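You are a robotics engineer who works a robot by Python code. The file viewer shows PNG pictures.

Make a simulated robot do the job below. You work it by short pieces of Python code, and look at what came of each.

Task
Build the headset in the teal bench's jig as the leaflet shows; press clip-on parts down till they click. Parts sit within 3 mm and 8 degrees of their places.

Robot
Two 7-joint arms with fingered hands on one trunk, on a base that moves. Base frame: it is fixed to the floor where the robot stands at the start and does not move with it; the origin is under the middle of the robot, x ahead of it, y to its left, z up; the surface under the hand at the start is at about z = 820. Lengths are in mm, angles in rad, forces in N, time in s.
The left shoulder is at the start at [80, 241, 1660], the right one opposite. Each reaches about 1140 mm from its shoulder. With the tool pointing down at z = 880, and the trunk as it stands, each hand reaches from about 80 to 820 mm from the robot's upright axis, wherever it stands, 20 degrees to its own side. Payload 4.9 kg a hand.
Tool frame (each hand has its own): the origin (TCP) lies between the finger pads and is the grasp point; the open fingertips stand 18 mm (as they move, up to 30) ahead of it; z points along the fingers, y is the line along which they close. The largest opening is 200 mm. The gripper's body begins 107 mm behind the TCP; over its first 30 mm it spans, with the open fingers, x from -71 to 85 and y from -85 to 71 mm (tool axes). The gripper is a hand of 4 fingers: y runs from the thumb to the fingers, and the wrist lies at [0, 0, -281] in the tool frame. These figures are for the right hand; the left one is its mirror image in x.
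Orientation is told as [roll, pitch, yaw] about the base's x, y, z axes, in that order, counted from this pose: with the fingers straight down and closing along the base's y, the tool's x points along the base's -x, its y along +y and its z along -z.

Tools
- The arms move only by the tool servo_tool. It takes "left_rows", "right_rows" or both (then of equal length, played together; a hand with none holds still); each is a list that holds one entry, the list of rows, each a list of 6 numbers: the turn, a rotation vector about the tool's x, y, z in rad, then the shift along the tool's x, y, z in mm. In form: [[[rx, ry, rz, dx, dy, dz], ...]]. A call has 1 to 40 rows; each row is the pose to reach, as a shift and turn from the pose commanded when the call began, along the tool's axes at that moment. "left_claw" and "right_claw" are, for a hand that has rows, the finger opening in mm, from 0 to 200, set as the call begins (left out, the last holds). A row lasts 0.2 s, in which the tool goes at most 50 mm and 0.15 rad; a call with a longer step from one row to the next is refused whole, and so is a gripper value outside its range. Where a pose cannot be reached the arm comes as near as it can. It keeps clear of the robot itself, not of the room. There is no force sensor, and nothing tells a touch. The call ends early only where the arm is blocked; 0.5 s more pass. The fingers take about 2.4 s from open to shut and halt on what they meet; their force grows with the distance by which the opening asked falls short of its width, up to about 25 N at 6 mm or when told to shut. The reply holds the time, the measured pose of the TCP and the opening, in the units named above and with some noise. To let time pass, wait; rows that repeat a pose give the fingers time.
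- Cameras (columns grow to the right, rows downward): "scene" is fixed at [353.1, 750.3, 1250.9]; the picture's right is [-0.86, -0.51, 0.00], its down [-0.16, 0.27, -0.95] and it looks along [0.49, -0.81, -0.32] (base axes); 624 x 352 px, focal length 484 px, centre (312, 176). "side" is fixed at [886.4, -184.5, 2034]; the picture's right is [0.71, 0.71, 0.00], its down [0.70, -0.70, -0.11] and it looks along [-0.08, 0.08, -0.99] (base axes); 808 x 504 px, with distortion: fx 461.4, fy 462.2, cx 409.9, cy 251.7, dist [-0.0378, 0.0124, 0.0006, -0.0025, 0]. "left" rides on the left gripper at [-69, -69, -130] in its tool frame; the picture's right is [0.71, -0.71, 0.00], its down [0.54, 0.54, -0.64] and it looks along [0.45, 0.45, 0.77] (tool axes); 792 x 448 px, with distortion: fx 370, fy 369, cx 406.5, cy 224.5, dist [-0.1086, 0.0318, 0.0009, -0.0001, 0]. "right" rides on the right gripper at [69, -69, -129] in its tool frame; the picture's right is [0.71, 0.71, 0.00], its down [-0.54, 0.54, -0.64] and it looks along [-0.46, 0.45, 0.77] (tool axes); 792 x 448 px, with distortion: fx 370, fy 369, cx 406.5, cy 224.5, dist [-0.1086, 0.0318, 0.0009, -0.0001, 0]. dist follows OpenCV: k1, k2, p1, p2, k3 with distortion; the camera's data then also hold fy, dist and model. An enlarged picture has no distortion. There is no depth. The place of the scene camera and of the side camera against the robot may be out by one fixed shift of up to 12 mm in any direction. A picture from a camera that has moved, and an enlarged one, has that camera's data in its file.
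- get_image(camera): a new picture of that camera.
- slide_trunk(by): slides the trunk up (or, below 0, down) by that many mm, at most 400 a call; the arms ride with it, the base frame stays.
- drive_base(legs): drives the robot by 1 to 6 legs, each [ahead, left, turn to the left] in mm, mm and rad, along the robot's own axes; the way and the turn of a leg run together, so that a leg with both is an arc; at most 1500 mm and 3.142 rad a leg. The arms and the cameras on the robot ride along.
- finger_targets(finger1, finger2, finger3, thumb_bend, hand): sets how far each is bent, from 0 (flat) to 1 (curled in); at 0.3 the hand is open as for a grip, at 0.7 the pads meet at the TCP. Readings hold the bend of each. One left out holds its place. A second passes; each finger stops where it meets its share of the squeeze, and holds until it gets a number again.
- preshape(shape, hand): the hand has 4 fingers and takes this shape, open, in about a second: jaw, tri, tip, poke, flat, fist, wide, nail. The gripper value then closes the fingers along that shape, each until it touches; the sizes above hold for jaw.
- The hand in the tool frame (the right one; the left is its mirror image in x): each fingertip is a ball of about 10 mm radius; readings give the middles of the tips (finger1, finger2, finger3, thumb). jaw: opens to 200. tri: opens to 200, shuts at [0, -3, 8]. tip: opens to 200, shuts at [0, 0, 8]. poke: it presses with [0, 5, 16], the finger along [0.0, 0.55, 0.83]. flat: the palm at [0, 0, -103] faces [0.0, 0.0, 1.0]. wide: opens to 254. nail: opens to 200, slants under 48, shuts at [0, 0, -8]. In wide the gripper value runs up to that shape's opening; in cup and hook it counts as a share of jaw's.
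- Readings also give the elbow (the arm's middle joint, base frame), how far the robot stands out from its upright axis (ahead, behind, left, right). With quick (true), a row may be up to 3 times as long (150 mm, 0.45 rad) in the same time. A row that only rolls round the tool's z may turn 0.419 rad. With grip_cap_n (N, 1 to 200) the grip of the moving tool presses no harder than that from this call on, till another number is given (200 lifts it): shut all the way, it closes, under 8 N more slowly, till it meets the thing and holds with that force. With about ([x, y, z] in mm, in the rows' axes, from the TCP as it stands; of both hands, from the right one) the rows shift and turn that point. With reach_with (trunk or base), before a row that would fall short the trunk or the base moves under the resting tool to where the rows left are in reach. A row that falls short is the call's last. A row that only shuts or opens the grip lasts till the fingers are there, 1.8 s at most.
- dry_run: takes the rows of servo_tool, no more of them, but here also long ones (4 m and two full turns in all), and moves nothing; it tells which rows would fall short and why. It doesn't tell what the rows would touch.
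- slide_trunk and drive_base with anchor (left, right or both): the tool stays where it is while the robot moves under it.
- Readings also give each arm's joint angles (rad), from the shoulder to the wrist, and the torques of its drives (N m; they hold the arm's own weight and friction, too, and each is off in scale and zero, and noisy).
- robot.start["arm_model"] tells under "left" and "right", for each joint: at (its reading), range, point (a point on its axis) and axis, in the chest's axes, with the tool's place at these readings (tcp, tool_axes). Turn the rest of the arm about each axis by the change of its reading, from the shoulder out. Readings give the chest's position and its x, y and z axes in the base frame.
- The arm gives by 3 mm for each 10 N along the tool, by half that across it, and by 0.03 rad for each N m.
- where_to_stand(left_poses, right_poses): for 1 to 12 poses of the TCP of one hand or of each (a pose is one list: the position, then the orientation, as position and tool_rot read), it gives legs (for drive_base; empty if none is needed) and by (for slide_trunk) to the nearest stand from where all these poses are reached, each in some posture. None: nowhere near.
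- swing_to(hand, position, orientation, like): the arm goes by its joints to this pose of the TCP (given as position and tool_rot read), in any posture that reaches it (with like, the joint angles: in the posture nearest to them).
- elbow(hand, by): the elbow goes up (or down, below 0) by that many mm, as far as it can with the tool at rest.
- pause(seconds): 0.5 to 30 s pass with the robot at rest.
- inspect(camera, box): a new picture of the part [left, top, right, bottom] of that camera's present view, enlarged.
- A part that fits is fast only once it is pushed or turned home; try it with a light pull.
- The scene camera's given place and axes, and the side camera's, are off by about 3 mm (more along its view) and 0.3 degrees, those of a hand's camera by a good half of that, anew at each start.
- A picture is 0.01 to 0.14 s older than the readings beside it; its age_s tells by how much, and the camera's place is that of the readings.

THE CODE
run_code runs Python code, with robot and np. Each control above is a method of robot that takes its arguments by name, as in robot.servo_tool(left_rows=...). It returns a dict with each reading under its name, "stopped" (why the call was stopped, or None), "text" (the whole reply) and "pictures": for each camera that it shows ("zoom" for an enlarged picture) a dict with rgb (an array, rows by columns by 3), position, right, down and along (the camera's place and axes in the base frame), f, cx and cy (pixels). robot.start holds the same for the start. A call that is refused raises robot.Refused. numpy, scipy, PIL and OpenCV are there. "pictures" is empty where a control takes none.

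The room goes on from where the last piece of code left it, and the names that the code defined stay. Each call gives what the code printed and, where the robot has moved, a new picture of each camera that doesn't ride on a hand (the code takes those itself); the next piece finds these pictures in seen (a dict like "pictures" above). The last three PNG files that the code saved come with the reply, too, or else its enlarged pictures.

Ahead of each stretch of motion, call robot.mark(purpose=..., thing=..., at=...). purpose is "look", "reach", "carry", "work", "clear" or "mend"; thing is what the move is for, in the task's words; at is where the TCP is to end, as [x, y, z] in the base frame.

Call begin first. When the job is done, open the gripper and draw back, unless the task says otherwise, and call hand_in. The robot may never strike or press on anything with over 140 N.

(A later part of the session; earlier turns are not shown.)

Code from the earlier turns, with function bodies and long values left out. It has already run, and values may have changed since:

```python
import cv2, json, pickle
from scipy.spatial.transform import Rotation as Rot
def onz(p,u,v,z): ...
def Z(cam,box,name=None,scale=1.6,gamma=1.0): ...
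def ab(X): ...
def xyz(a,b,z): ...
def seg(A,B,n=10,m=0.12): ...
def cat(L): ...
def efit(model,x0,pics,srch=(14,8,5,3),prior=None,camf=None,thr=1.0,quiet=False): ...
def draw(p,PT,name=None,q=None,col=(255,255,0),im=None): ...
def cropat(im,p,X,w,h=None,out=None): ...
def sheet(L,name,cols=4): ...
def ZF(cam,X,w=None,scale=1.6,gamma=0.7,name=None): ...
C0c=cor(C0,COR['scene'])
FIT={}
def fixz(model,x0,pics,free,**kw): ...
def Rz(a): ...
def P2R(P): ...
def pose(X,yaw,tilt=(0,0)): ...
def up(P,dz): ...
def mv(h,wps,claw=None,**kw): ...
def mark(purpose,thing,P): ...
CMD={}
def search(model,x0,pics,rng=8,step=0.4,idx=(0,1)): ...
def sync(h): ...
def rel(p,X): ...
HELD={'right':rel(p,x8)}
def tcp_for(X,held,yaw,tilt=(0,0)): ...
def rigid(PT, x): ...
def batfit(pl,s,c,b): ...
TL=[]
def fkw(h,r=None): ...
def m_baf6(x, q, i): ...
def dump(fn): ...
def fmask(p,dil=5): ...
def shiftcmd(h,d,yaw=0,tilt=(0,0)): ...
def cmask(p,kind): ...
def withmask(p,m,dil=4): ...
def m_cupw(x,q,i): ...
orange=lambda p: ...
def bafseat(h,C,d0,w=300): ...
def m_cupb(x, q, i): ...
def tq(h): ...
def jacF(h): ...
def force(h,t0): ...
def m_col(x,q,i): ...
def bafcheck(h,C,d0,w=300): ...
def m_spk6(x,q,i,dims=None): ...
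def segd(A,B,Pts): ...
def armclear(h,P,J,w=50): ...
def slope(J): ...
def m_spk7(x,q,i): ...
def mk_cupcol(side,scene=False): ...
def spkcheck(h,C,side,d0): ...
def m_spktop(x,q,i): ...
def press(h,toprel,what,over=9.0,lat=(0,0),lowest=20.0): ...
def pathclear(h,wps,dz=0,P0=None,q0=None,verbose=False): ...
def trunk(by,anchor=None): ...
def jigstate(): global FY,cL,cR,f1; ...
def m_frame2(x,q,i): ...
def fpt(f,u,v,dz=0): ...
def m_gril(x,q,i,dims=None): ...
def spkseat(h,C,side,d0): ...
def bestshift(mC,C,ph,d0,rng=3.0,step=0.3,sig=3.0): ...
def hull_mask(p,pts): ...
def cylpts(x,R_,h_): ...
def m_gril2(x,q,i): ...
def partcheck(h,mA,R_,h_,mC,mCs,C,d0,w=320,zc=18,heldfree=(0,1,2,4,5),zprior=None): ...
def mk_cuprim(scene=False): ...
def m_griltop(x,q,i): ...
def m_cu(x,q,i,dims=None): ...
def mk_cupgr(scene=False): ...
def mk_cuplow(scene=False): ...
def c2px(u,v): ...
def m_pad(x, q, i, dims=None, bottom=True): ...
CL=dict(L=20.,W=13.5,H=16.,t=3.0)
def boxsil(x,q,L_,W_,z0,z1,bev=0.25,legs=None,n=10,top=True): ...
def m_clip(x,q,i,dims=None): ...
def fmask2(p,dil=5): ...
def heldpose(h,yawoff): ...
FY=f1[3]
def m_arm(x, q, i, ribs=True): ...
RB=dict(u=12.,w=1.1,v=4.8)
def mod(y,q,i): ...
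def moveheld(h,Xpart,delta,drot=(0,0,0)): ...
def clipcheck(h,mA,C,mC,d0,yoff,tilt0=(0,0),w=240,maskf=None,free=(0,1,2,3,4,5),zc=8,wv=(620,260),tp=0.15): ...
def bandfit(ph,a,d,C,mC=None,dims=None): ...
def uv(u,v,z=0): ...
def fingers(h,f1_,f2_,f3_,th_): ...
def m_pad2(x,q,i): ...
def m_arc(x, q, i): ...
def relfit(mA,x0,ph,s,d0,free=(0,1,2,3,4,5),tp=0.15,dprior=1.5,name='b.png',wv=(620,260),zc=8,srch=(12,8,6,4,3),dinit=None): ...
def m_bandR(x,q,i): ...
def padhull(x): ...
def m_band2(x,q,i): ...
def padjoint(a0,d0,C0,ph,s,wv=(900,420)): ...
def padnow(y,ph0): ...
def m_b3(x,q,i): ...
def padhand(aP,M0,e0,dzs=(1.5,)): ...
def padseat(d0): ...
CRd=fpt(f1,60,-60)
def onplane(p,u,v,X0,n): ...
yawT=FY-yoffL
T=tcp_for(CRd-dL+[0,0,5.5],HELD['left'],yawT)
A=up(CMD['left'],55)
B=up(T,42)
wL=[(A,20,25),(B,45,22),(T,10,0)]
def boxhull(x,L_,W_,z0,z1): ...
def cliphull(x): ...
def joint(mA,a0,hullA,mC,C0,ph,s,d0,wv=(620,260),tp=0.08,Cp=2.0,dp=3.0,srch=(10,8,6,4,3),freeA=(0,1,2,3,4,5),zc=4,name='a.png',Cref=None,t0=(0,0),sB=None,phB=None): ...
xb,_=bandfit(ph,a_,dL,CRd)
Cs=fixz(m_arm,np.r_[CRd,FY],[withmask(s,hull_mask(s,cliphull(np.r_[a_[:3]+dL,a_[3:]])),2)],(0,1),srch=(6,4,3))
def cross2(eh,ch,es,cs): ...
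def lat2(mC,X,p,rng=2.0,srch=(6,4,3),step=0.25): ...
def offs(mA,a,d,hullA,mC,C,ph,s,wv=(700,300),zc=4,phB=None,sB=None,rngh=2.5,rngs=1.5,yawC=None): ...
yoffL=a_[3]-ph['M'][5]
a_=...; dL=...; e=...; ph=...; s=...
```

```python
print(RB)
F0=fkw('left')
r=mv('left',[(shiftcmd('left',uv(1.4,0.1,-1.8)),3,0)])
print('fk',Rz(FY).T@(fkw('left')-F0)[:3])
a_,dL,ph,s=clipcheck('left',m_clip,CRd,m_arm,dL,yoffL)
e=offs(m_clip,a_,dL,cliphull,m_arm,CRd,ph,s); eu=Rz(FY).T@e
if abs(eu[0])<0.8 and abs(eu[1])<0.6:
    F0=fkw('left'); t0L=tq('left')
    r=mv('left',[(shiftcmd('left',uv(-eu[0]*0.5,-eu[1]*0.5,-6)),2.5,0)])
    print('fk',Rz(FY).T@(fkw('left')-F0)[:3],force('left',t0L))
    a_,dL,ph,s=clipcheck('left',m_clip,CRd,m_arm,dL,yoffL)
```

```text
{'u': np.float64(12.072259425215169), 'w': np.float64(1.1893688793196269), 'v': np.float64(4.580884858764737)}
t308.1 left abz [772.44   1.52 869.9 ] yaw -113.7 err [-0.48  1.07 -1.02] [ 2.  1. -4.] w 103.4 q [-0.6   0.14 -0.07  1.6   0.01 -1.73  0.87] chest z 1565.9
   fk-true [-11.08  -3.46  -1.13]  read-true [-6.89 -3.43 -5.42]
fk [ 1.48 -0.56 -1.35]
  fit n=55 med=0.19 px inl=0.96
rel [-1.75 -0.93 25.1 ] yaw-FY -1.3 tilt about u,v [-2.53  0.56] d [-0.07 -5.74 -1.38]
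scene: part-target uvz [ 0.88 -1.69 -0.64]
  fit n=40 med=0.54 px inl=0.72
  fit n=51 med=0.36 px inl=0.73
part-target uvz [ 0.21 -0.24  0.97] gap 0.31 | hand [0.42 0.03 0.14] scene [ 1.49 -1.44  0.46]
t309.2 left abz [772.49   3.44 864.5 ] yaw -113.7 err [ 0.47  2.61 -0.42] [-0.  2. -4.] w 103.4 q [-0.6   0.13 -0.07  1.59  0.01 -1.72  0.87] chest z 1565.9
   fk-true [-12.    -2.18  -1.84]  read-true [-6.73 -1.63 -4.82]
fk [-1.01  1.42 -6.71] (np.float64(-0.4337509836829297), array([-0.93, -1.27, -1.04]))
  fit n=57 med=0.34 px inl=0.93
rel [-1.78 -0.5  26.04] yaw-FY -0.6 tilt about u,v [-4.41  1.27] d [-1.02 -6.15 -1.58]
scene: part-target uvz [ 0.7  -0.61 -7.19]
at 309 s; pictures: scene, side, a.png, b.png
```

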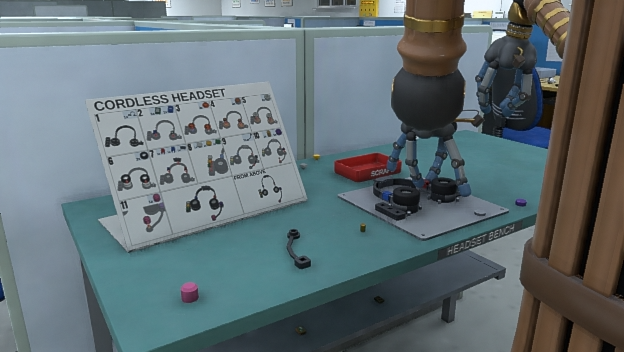

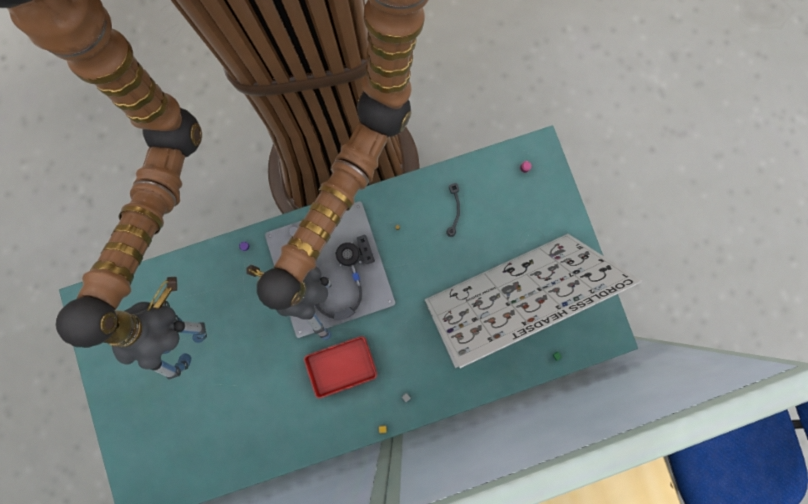

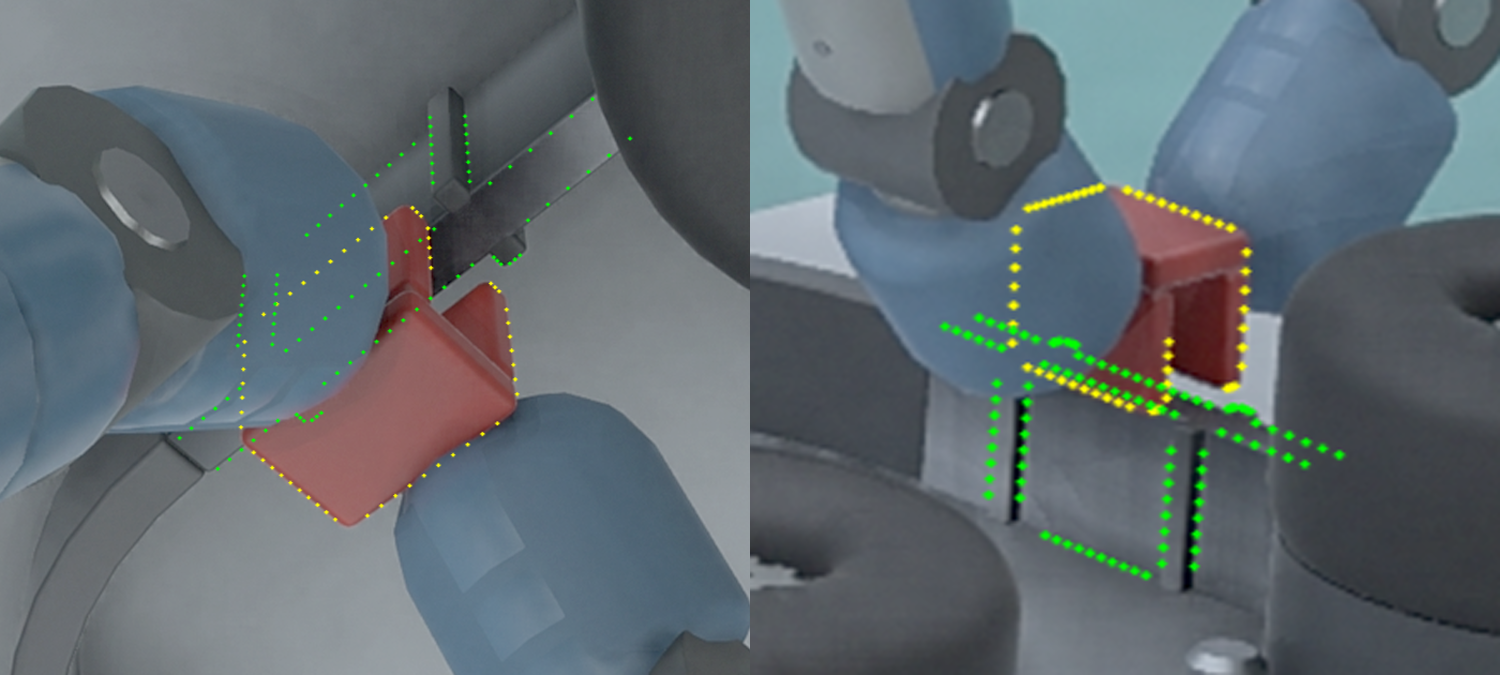

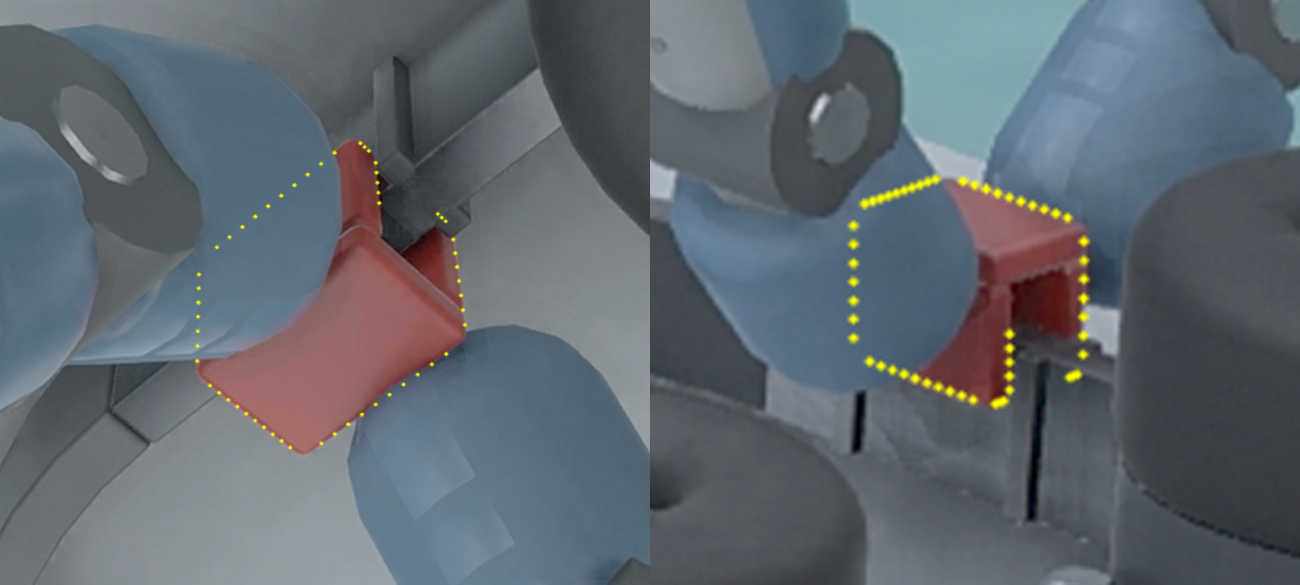

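```python
F0=fkw('left'); t0L=tq('left')
r=mv('left',[(shiftcmd('left',uv(0.2,-0.6,-5.5)),3,0)])
print('fk',Rz(FY).T@(fkw('left')-F0)[:3],force('left',t0L))
mark('clear','red clip',CMD['left'])
r=fingers('left',0.65,0.28,0.65,0.3)
HELD['left']=np.array([-1.2,-0.6,26.5])
a_,dL,ph,s=clipcheck('left',m_clip,CRd,m_arm,dL,yoffL)
sR0=ZF('scene',CRd,w=60,gamma=0.6,name='a.png')
```

```text
t309.9 left abz [773.03   3.03 859.  ] yaw -113.7 err [ 0.85  2.64 -0.42] [ 2.  1. -4.] w 103.3 q [-0.6   0.13 -0.07  1.57  0.01 -1.7   0.87] chest z 1565.9
   fk-true [-11.49  -1.93  -1.94]  read-true [-6.41 -1.44 -4.82]
fk [ 0.71 -0.36 -5.61] (np.float64(1.927998153941872), array([-0.81,  3.44,  4.2 ]))
t311.2 [[-22.9, 0.6, 10.5], [-0.2, 113.1, 7.5], [24.2, -0.5, 10.1], [0.3, -118.5, 6.3]] [0.64, 0.28, 0.64, 0.3]
  fit n=81 med=0.20 px inl=0.96
rel [-1.45 -1.03 25.3 ] yaw-FY -0.4 tilt about u,v [-0.75  0.82] d [-0.49 -5.72 -2.72]
scene: part-target uvz [  1.02  -0.13 -12.9 ]
at 311 s; pictures: scene, side, b.png, a.png
```

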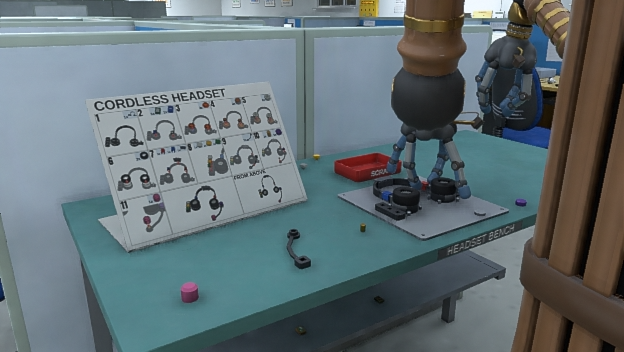

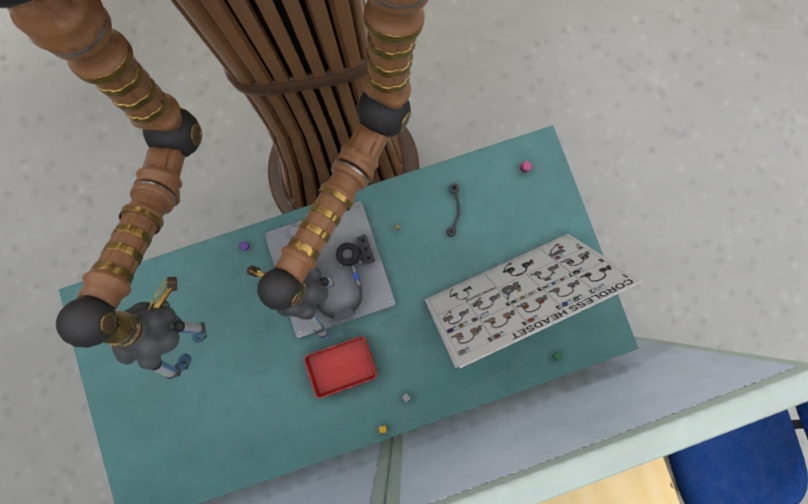

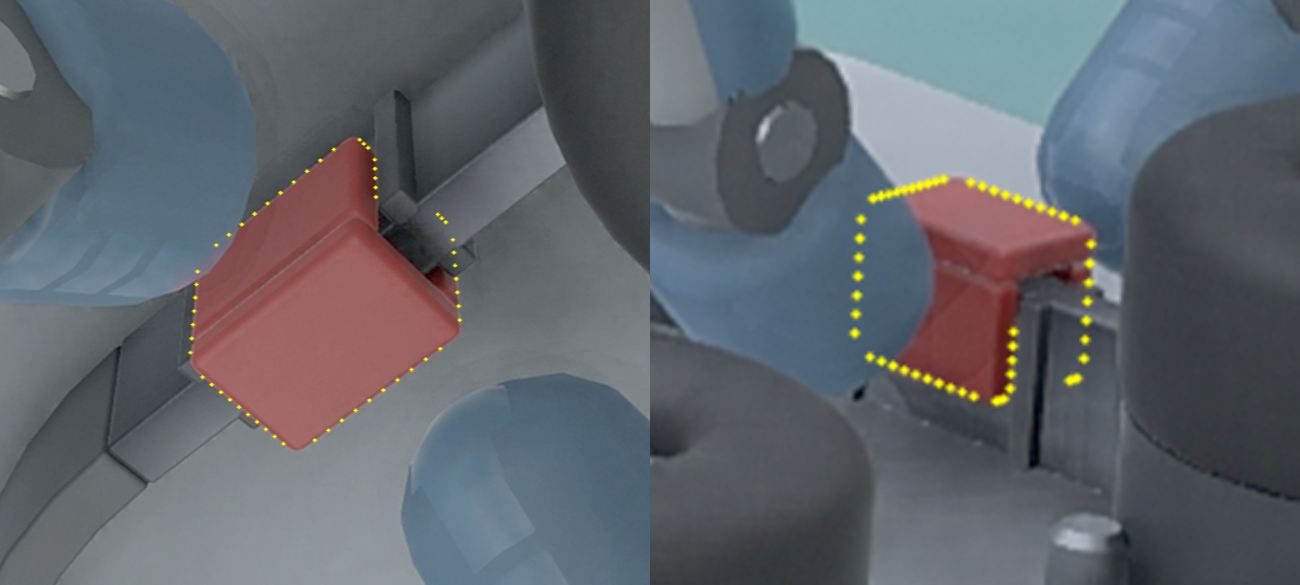

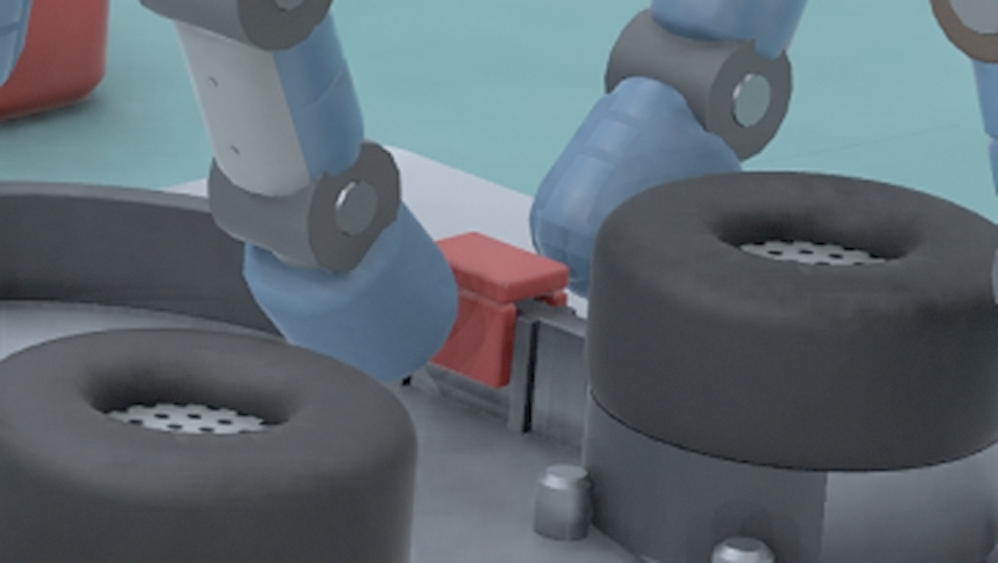

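```python
B=shiftcmd('left',P2R(CMD['left'])@np.array([-1.0,-0.7,0]))
mark('work','press the red clip home',up(B,-2))
r=mv('left',[(up(B,19),10,0)],grip_cap_n=200.0)
r=fingers('left',0.74,0.28,0.74,0.3)
t0L=tq('left'); F0=fkw('left')
r=mv('left',[(up(B,-2.0),6,0)])
print('fk',Rz(FY).T@(fkw('left')-F0)[:3],force('left',t0L),r['left_fingertips'])
sR1=ZF('scene',CRd,w=60,gamma=0.6,name='a.png')
```

```text
t312.3 left abz [772.09   2.68 878.5 ] yaw -113.7 err [0.89 3.38 0.08] [-1.  0. -4.] w 103.5 q [-0.6   0.13 -0.07  1.61  0.01 -1.75  0.87] chest z 1565.9
   fk-true [-11.    -0.08  -3.14]  read-true [-6.7  -0.76 -4.32]
t313.4 [[-8.1, 1.0, 4.7], [-0.2, 113.1, 7.5], [7.3, -0.2, 5.3], [-0.6, -116.1, 6.4]] [0.71, 0.28, 0.71, 0.3]
t314.7 left abz [772.17   0.49 863.1 ] yaw -113.4 err [-0.01  1.38  5.68] [ 1. -2.  1.] w 101.5 q [-0.6   0.14 -0.07  1.57  0.01 -1.71  0.87] chest z 1565.7
   fk-true [-10.35  -1.86   3.93]  read-true [-6.62 -2.95  1.28]
fk [  1.23  -0.98 -14.45] (np.float64(-10.022142872813498), array([  0.46,  -6.24, -13.92])) [[-9.1, -1.0, 6.4], [-0.2, 113.1, 7.5], [6.3, -0.1, 3.9], [-0.6, -116.1, 6.4]]
at 315 s; pictures: scene, side, a.png
```

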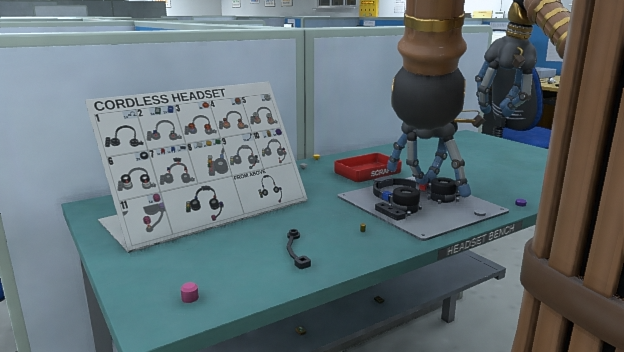

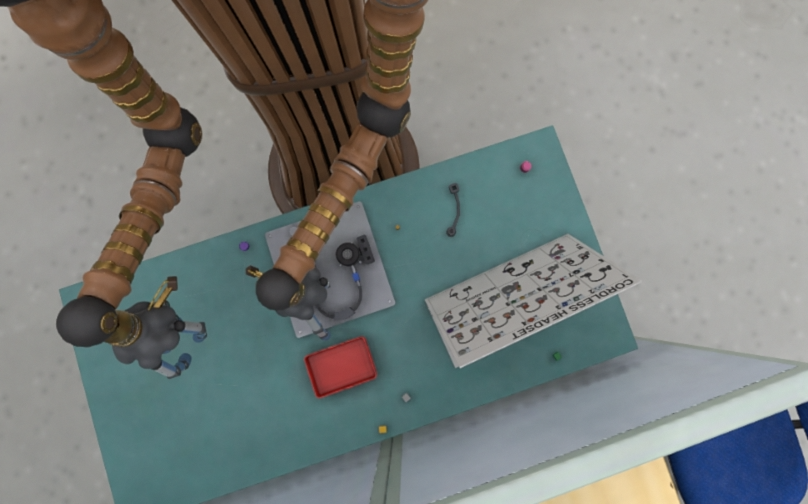

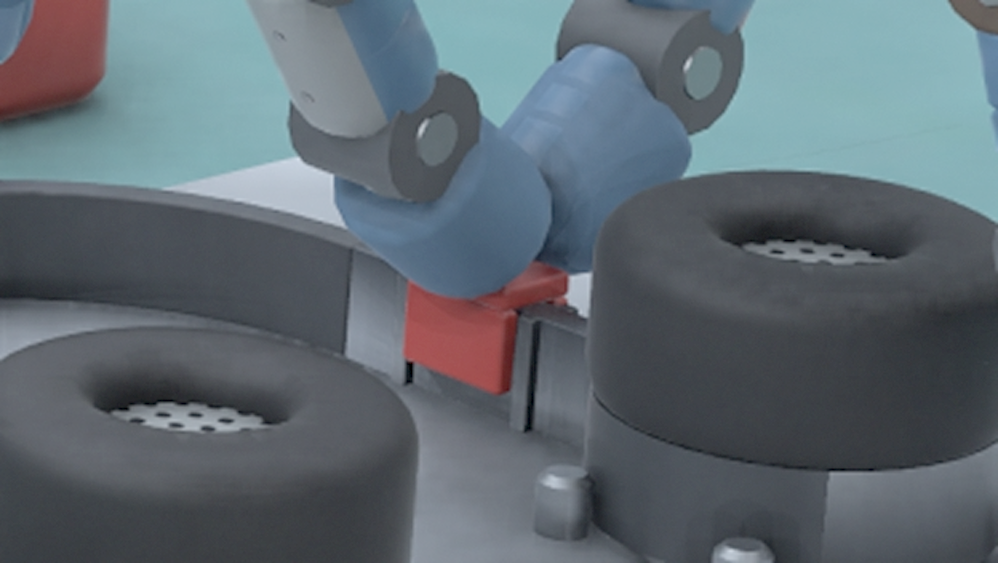

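```python
r=mv('left',[(up(CMD['left'],-3.0),6,0)])
print('fk',Rz(FY).T@(fkw('left')-F0)[:3],force('left',t0L),r['left_fingertips'])
sR2=ZF('scene',CRd,w=60,gamma=0.6,name='a.png')
for nm in ('grey','yellow','green'):
    print(nm,ab(FIT[nm][:3]),np.degrees(FIT[nm][3]-FY))
L=[]
for nm in ('grey','yellow','green'):
    z=ZF('side',FIT[nm][:3],w=40,gamma=0.6); L.append(cv2.resize(z['rgb'],(640,400)))
for nm in ('grey','yellow'):
    z=ZF('scene',FIT[nm][:3]-[0,0,5],w=24,gamma=0.6); L.append(cv2.resize(z['rgb'],(640,400)))
z=ZF('scene',FIT['holes'][:3],w=50,gamma=0.5); L.append(cv2.resize(z['rgb'],(640,400)))
sheet(L,'b.png',3)
```

```text
t315.4 left abz [772.48   1.2  862.5 ] yaw -113.4 err [0.59 1.88 8.08] [-0. -1.  1.] w 101.7 q [-0.6   0.14 -0.07  1.57  0.01 -1.71  0.87] chest z 1565.7
   fk-true [-10.77  -1.67   5.47]  read-true [-6.3  -2.23  3.68]
fk [  0.82  -0.78 -15.9 ] (np.float64(-14.651856975648027), array([ -0.03,  -6.67, -18.76])) [[-8.7, 0.7, 4.7], [-0.2, 113.1, 7.5], [6.3, -0.2, 2.7], [-0.6, -116.1, 6.4]]
grey [1101.24  142.13  832.69] 16.4788634689948
yellow [1156.48   61.35  832.61] 75.20478339659772
green [1129.04  540.26  832.5 ] 13.490380244976445
at 315 s; pictures: scene, side, a.png, b.png
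```

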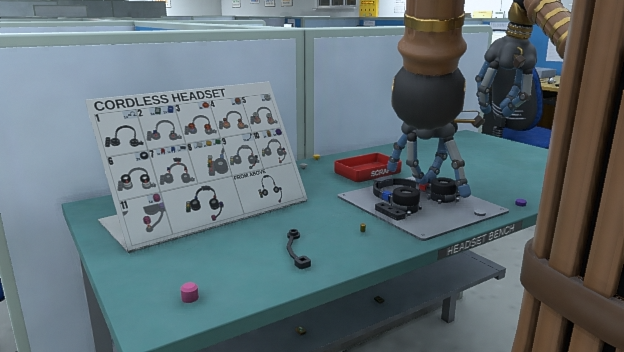

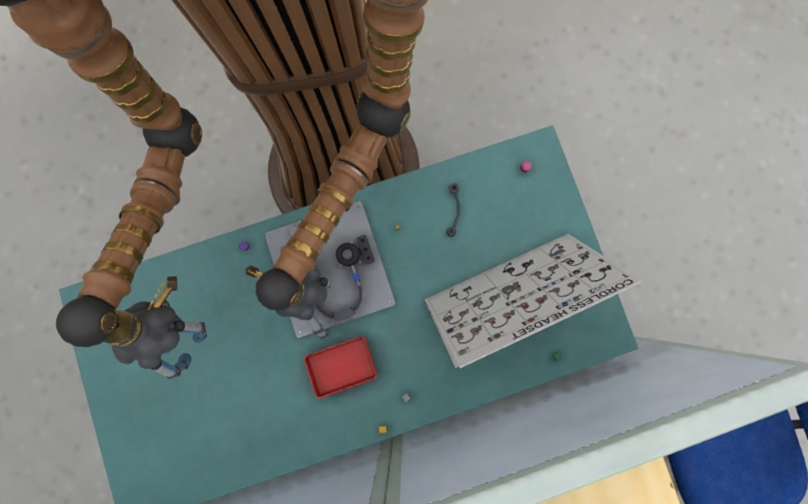

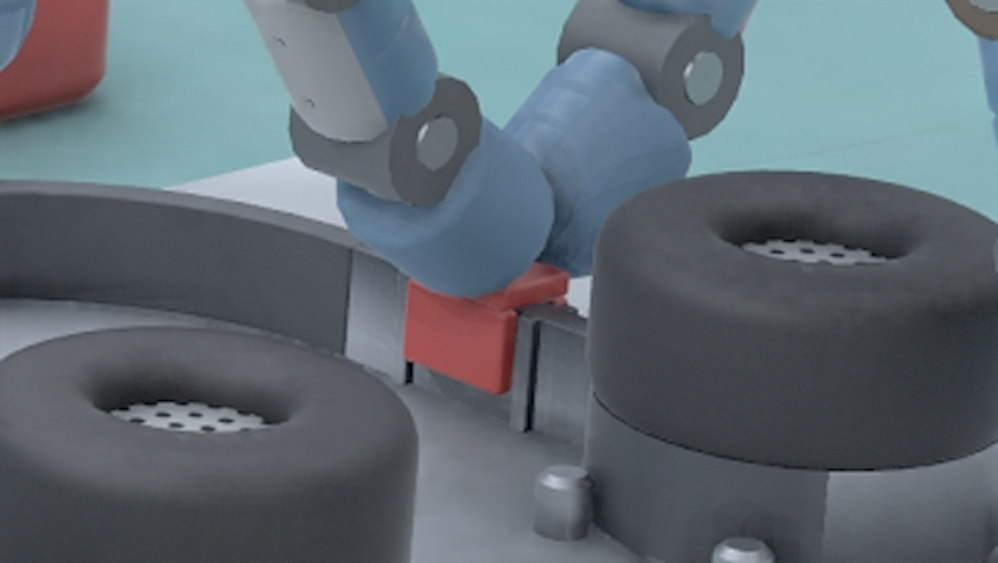

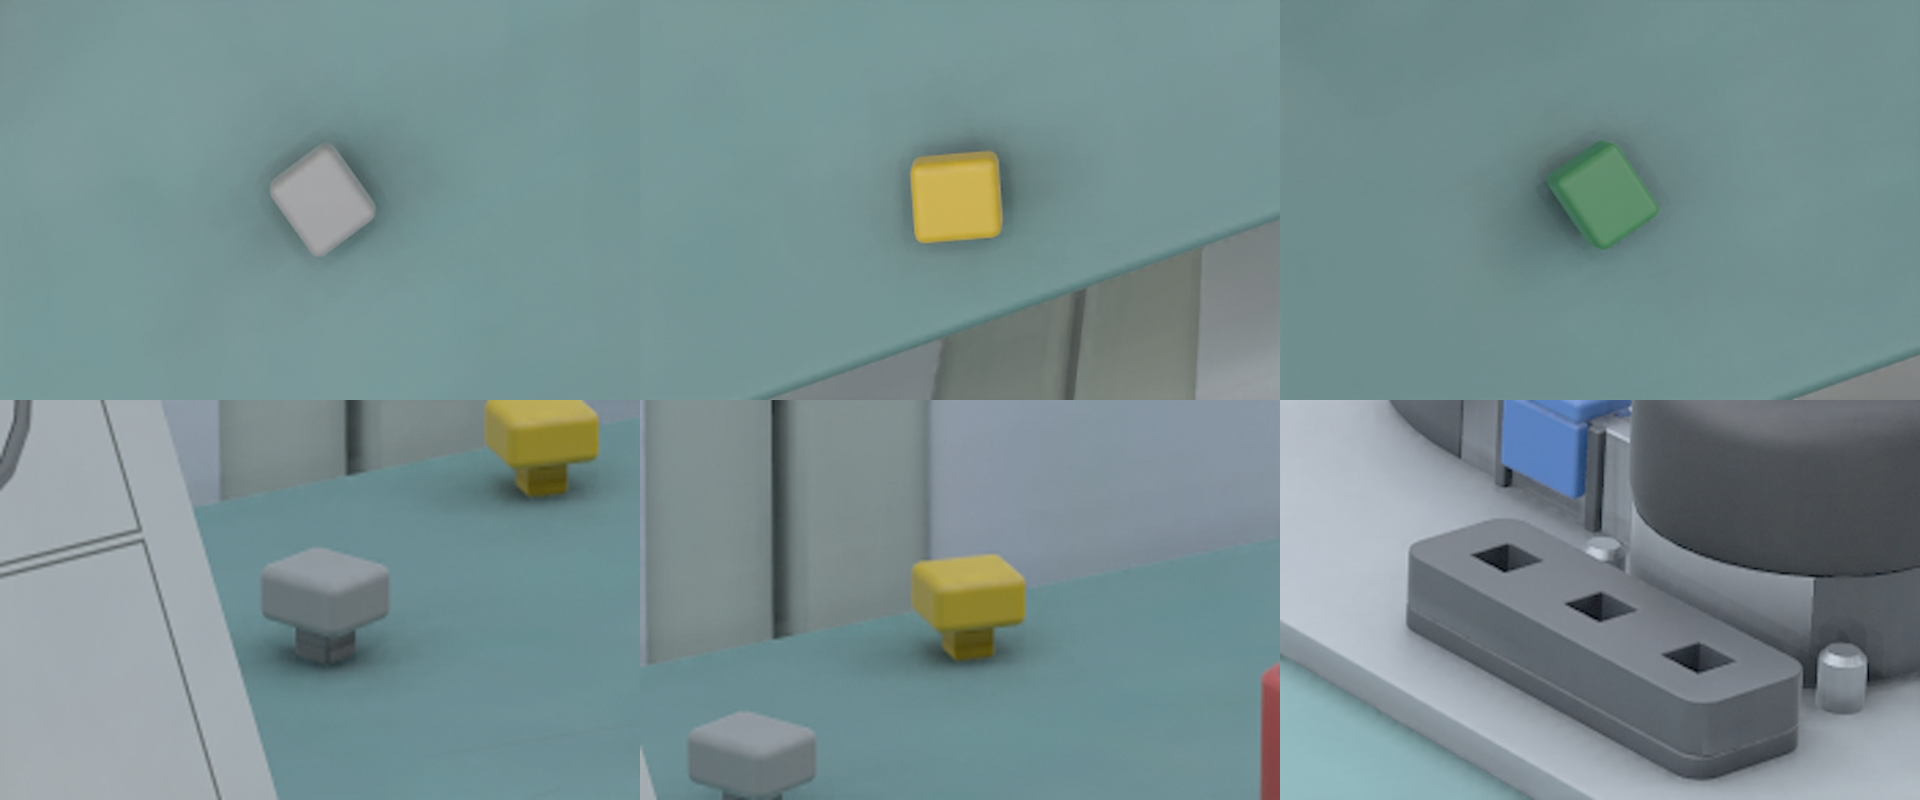

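```python
BT=dict(W=18.0,h0=6.0,h1=14.0,s=7.5,bev=0.55)
def m_btn(x,q,i,D=None,stem=True):
    """x: stem bottom centre, yaw, tx, ty"""
    D=D or BT; cap=boxsil(x,q,D['W'],D['W'],D['h0'],D['h1'],bev=D['bev'])
    # drop the points near the rounded corners
    R=Rot.from_rotvec([x[4],x[5],0]).as_matrix()@Rz(x[3]); v=q['position']-x[:3]; el=v[2]/np.hypot(v[0],v[1])
    if stem and el<0.7:
        c=R.T@v; hs=D['s']/2; E=[]; sx,sy=np.sign(c[0]),np.sign(c[1])
        E+=[seg((-hs,sy*hs,0),(hs,sy*hs,0),5),seg((sx*hs,-hs,0),(sx*hs,hs,0),5),seg((sx*hs,-sy*hs,0),(sx*hs,-sy*hs,3.2),4),seg((-sx*hs,sy*hs,0),(-sx*hs,sy*hs,3.2),4)]
        return cat([cap,rigid(cat(E),x)])
    return cap
L=[]; BP={}
for nm in ('grey','yellow'):
    X=FIT[nm]; ps=[ZF('scene',X[:3]-[0,0,6],w=40,gamma=0.6),ZF('side',X[:3],w=50,gamma=0.6)]
    def mod(y,q,i):
        return m_btn(np.r_[y[0],y[1],y[2],y[3],0,0],q,i,dict(W=y[4],h0=y[5],h1=y[6],s=y[7],bev=0.55))
    y=efit(mod,np.r_[X[:2],819.8,X[3],18,6,14,7.5],ps,srch=(14,10,6,4))
    print(nm,ab(y[:3]),np.degrees(y[3]-FY),y[4:]); BP[nm]=y
    for i,p in enumerate(ps): L.append(cropat(draw(p,mod(y,p,i)),p,y[:3]+[0,0,7],330,330,600))
sheet(L,'a.png',4)
```

```text
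fit n=118 med=0.53 px inl=0.61
grey [1101.33  141.77  818.86] 16.601355871419752 [16.74  5.73 15.08  7.08]
  fit n=110 med=0.68 px inl=0.80
yellow [1156.21   61.19  818.89] 74.07829324954386 [18.55  6.41 14.29  7.46]
at 315 s; pictures: none, as the robot has not moved
```

```python
import os
print(os.getcwd(),[(f,os.path.getsize(f)) for f in ('a.png','b.png')],[np.array(l).shape for l in L])
sheet(L,'c.png',2)
```

```text
/workdir/runs/start0 [('a.png', 826655), ('b.png', 1355561)] [(600, 600, 3), (600, 600, 3), (600, 600, 3), (600, 600, 3)]
at 315 s; pictures: c.png
```

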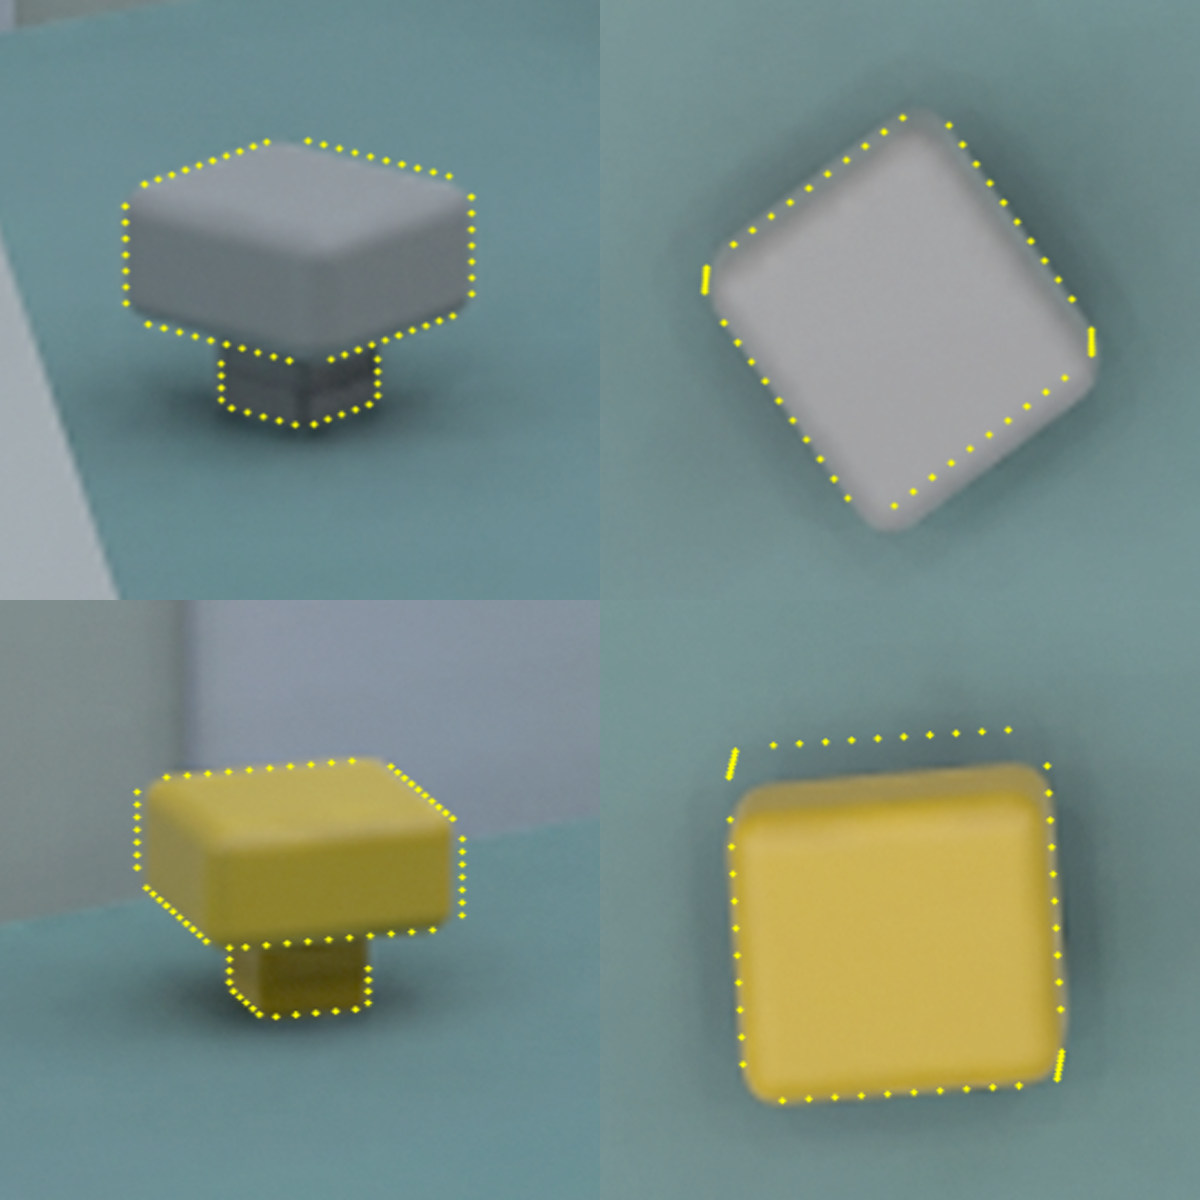

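```python
fs=sorted(os.listdir('.')); print(len(fs)); print(fs[:12],fs[-12:])
print([(i,h,round(t,1)) for i,(h,t,*_) in enumerate(TL)][:10])
```

```text
11
['.link', '.mark', '.new', '.shown', 'a.png', 'b.png', 'c.png', 'now.json', 'pics', 'printed.txt', 'tmp'] ['.link', '.mark', '.new', '.shown', 'a.png', 'b.png', 'c.png', 'now.json', 'pics', 'printed.txt', 'tmp']
[(0, 'left', 94.6), (1, 'left', 96.1), (2, 'left', 97.2), (3, 'left', 101.7), (4, 'left', 103.2), (5, 'left', 104.4), (6, 'left', 109.0), (7, 'right', 109.0), (8, 'left', 110.1), (9, 'right', 110.1)]
at 315 s; pictures: none, as the robot has not moved
```

```python
BT=dict(W=18.0,h0=6.0,h1=14.0,s=7.1,r=2.0)
def m_btn(x,q,i,D=None,stem=True):
    """x: stem bottom centre, yaw, tx, ty; rounded cap"""
    D=D or BT; r_=D['r']; R=Rot.from_rotvec([x[4],x[5],0]).as_matrix()@Rz(x[3])
    R0_=Rz(x[3]); v=q['position']-x[:3]; c=R.T@v; cz=c/np.linalg.norm(c); el=v[2]/np.hypot(v[0],v[1])
    h=D['W']/2-r_; z0=D['h0']+r_; z1=D['h1']-r_; c0=R0_.T@v; sx,sy=(1 if c0[0]>0 else -1),(1 if c0[1]>0 else -1); mid=np.array([0,0,(z0+z1)/2])
    ed=[((-h,sy*h,z0),(h,sy*h,z0),10),((sx*h,-h,z0),(sx*h,h,z0),10),((-h,-sy*h,z1),(h,-sy*h,z1),10),((-sx*h,-h,z1),(-sx*h,h,z1),10),((sx*h,-sy*h,z0),(sx*h,-sy*h,z1),4),((-sx*h,sy*h,z0),(-sx*h,sy*h,z1),4)]
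    E=[]
    for A,B,n in ed:
        A=np.array(A,float); B=np.array(B,float); vv=c-(A+B)/2; nn=np.cross(B-A,vv); nn/=np.linalg.norm(nn)
        if nn@((A+B)/2-mid)<0: nn=-nn
        E.append(seg(A+r_*nn,B+r_*nn,n,0.02))
    if stem and el<0.7:
        hs=D['s']/2; E+=[seg((-hs,sy*hs,0),(hs,sy*hs,0),5),seg((sx*hs,-hs,0),(sx*hs,hs,0),5),seg((sx*hs,-sy*hs,0),(sx*hs,-sy*hs,3.2),4),seg((-sx*hs,sy*hs,0),(-sx*hs,sy*hs,3.2),4)]
    return rigid(cat(E),x)
L=[]
for nm in ('grey','yellow'):
    X=BP[nm]; ps=[ZF('scene',X[:3]+[0,0,7],w=40,gamma=0.6),ZF('side',X[:3]+[0,0,14],w=50,gamma=0.6)]
    def mod(y,q,i): return m_btn(np.r_[y[0],y[1],y[2],y[3],0,0]+(np.r_[y[9],y[10],0,0,0,0] if i else 0),q,i,dict(W=y[4],h0=y[5],h1=y[6],s=y[7],r=y[8]))
    y=efit(mod,np.r_[X[:4],18,6,14,7.1,2,0,0],ps,srch=(8,6,4,3),prior=lambda y:np.r_[y[9:11]/2,(y[2]-819)/1,(y[8]-2)/1])
    print(nm,ab(y[:3]),np.degrees(y[3]-FY),y[4:]); BP[nm]=y[:4]
    for i,p in enumerate(ps): L.append(cropat(draw(p,mod(y,p,i)),p,y[:3]+[0,0,7],330,330,500))
sheet(L,'c.png',2)
print('leaflet foot',ab(onz(C0c,99,219,821)))
sync('left'); CMD['left'][2]-=7
dN=np.array([-0.5,-5.5,-2.0])
Xg=BP['grey'][:3]-dN; Xg[2]=820.5; yg=BP['grey'][3]-np.pi/2
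HG=pose(Xg+[0,0,42],yg)
U1=up(CMD['left'],58)
mid=pose(xyz(1010,55,915),np.radians(-108))
q=pathclear('left',[(U1,20,0),(mid,45,50),(up(HG,25),30,15),(HG,12,0)])
```

```text
fit n=97 med=0.37 px inl=0.88
grey [1101.28  141.8   818.82] 16.84315240907546 [17.2   5.48 14.65  7.09  2.47  0.26  0.41]
  fit n=103 med=0.50 px inl=0.84
yellow [1156.06   61.38  818.96] 74.6848197633262 [17.91  6.36 14.1   7.36  1.23  0.06 -0.14]
leaflet foot [1034.3  698.2  821. ]
15 rows {'fore': 92, 'wrist': 115, 'neck': 104, 'hand': 78, 'cam': 201, 'wall_hand': 48, 'wall_cam': 143, '-err': -0.0} q [-0.19  0.72  0.08  0.67 -0.05 -1.39  0.61]
at 315 s; pictures: c.png
```

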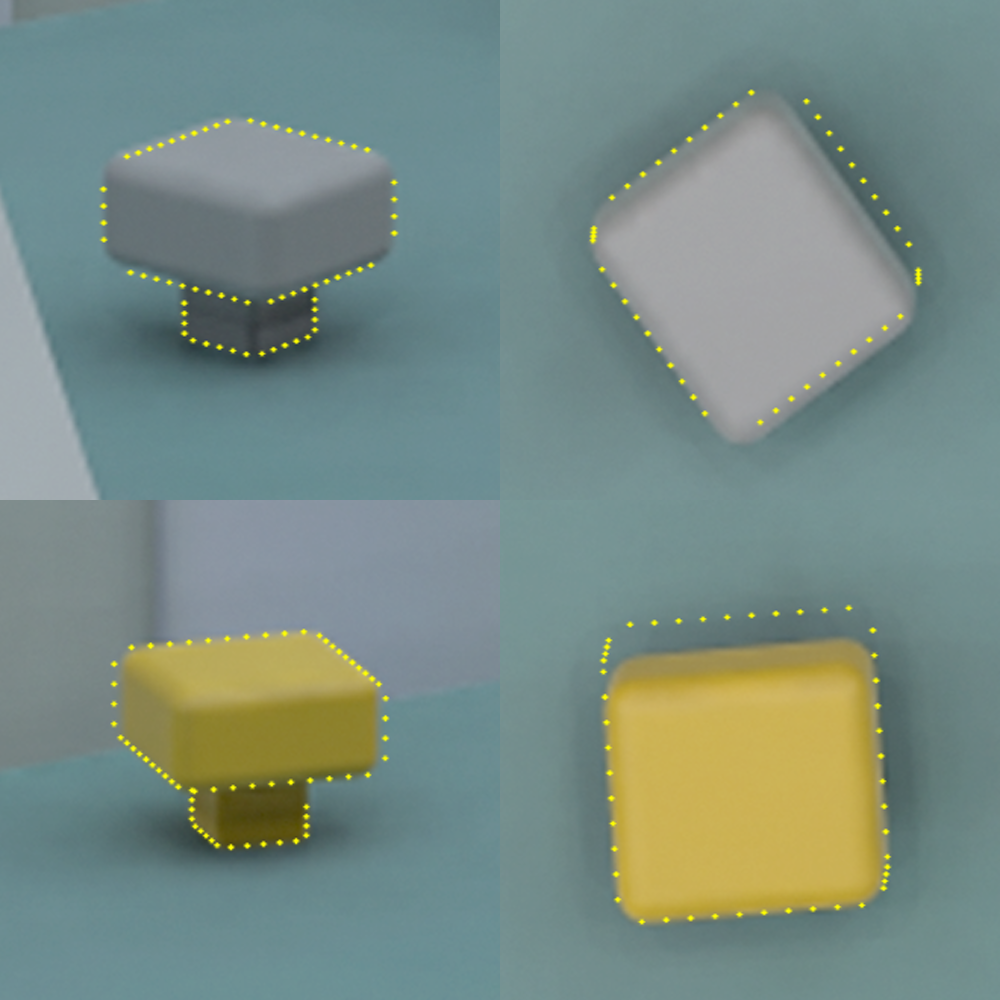

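```python
BT=dict(L=18.0,W=16.0,h0=6.0,h1=14.0,s=7.1,r=1.8)
def m_btn(x,q,i,D=None,stem=True):
    """x: stem bottom centre, yaw (long axis), tx, ty; rounded cap"""
    D=D or BT; r_=D['r']; R=Rot.from_rotvec([x[4],x[5],0]).as_matrix()@Rz(x[3])
    v=q['position']-x[:3]; c=R.T@v; el=v[2]/np.hypot(v[0],v[1])
    h=D['L']/2-r_; g=D['W']/2-r_; z0=D['h0']+r_; z1=D['h1']-r_; sx,sy=(1 if c[0]>0 else -1),(1 if c[1]>0 else -1); mid=np.array([0,0,(z0+z1)/2])
    ed=[((-h,sy*g,z0),(h,sy*g,z0),10),((sx*h,-g,z0),(sx*h,g,z0),10),((-h,-sy*g,z1),(h,-sy*g,z1),10),((-sx*h,-g,z1),(-sx*h,g,z1),10),((sx*h,-sy*g,z0),(sx*h,-sy*g,z1),4),((-sx*h,sy*g,z0),(-sx*h,sy*g,z1),4)]
    E=[]
    for A,B,n in ed:
        A=np.array(A,float); B=np.array(B,float); vv=c-(A+B)/2; nn=np.cross(B-A,vv); nn/=np.linalg.norm(nn)
        if nn@((A+B)/2-mid)<0: nn=-nn
        E.append(seg(A+r_*nn,B+r_*nn,n,0.02))
    if stem and el<0.7:
        hs=D['s']/2; E+=[seg((-hs,sy*hs,0),(hs,sy*hs,0),5),seg((sx*hs,-hs,0),(sx*hs,hs,0),5),seg((sx*hs,-sy*hs,0),(sx*hs,-sy*hs,3.2),4),seg((-sx*hs,sy*hs,0),(-sx*hs,sy*hs,3.2),4)]
    return rigid(cat(E),x)
L=[]; BP['green']=np.r_[FIT['green'][:2],819,FIT['green'][3]]
for nm in ('grey','yellow','green'):
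    X=BP[nm]; ps=[ZF('side',X[:3]+[0,0,14],w=50,gamma=0.6)]+([ZF('scene',X[:3]+[0,0,7],w=40,gamma=0.6)] if nm!='green' else [])
    def mod(y,q,i): return m_btn(np.r_[y[0],y[1],y[2],y[3],0,0]+(np.r_[y[9],y[10],0,0,0,0] if i else 0),q,i,dict(L=y[4],W=y[11],h0=y[5],h1=y[6],s=y[7],r=y[8]))
    y=efit(mod,np.r_[X[:4],18,6,14,7.1,1.8,0,0,16],ps,srch=(12,8,6,4,3),prior=lambda y:np.r_[y[9:11]/2,(y[2]-819)/1,(y[8]-1.8)/1,(y[5]-6)/2,(y[6]-14)/2,(y[7]-7)/2])
    print(nm,ab(y[:3]),np.degrees(y[3]-FY),y[4:]); BP[nm]=y[:4]
    for i,p in enumerate(ps): L.append(cropat(draw(p,mod(y,p,i)),p,y[:3]+[0,0,7],330,330,500))
sheet(L+[L[-1]],'c.png',3)
p=Z('scene',[196,140,262,177],'a.png',2.0,1.0); p=Z('scene',[245,170,311,207],'b.png',2.0,1.0)
```

```text
fit n=113 med=0.18 px inl=0.97
grey [1101.9   141.9   818.69] 16.72363701918251 [18.    5.68 14.79  7.1   2.17 -0.27 -0.26 16.01]
  fit n=112 med=0.30 px inl=0.94
yellow [1156.73   61.1   818.77] 75.09776147590529 [18.07  5.59 14.88  7.36  2.64 -0.2   0.04 15.12]
  fit n=42 med=0.35 px inl=0.93
green [1128.86  541.01  819.  ] 13.478921287930381 [17.47  4.72 15.29  7.    2.03  0.    0.   16.72]
at 315 s; pictures: c.png, a.png, b.png
```

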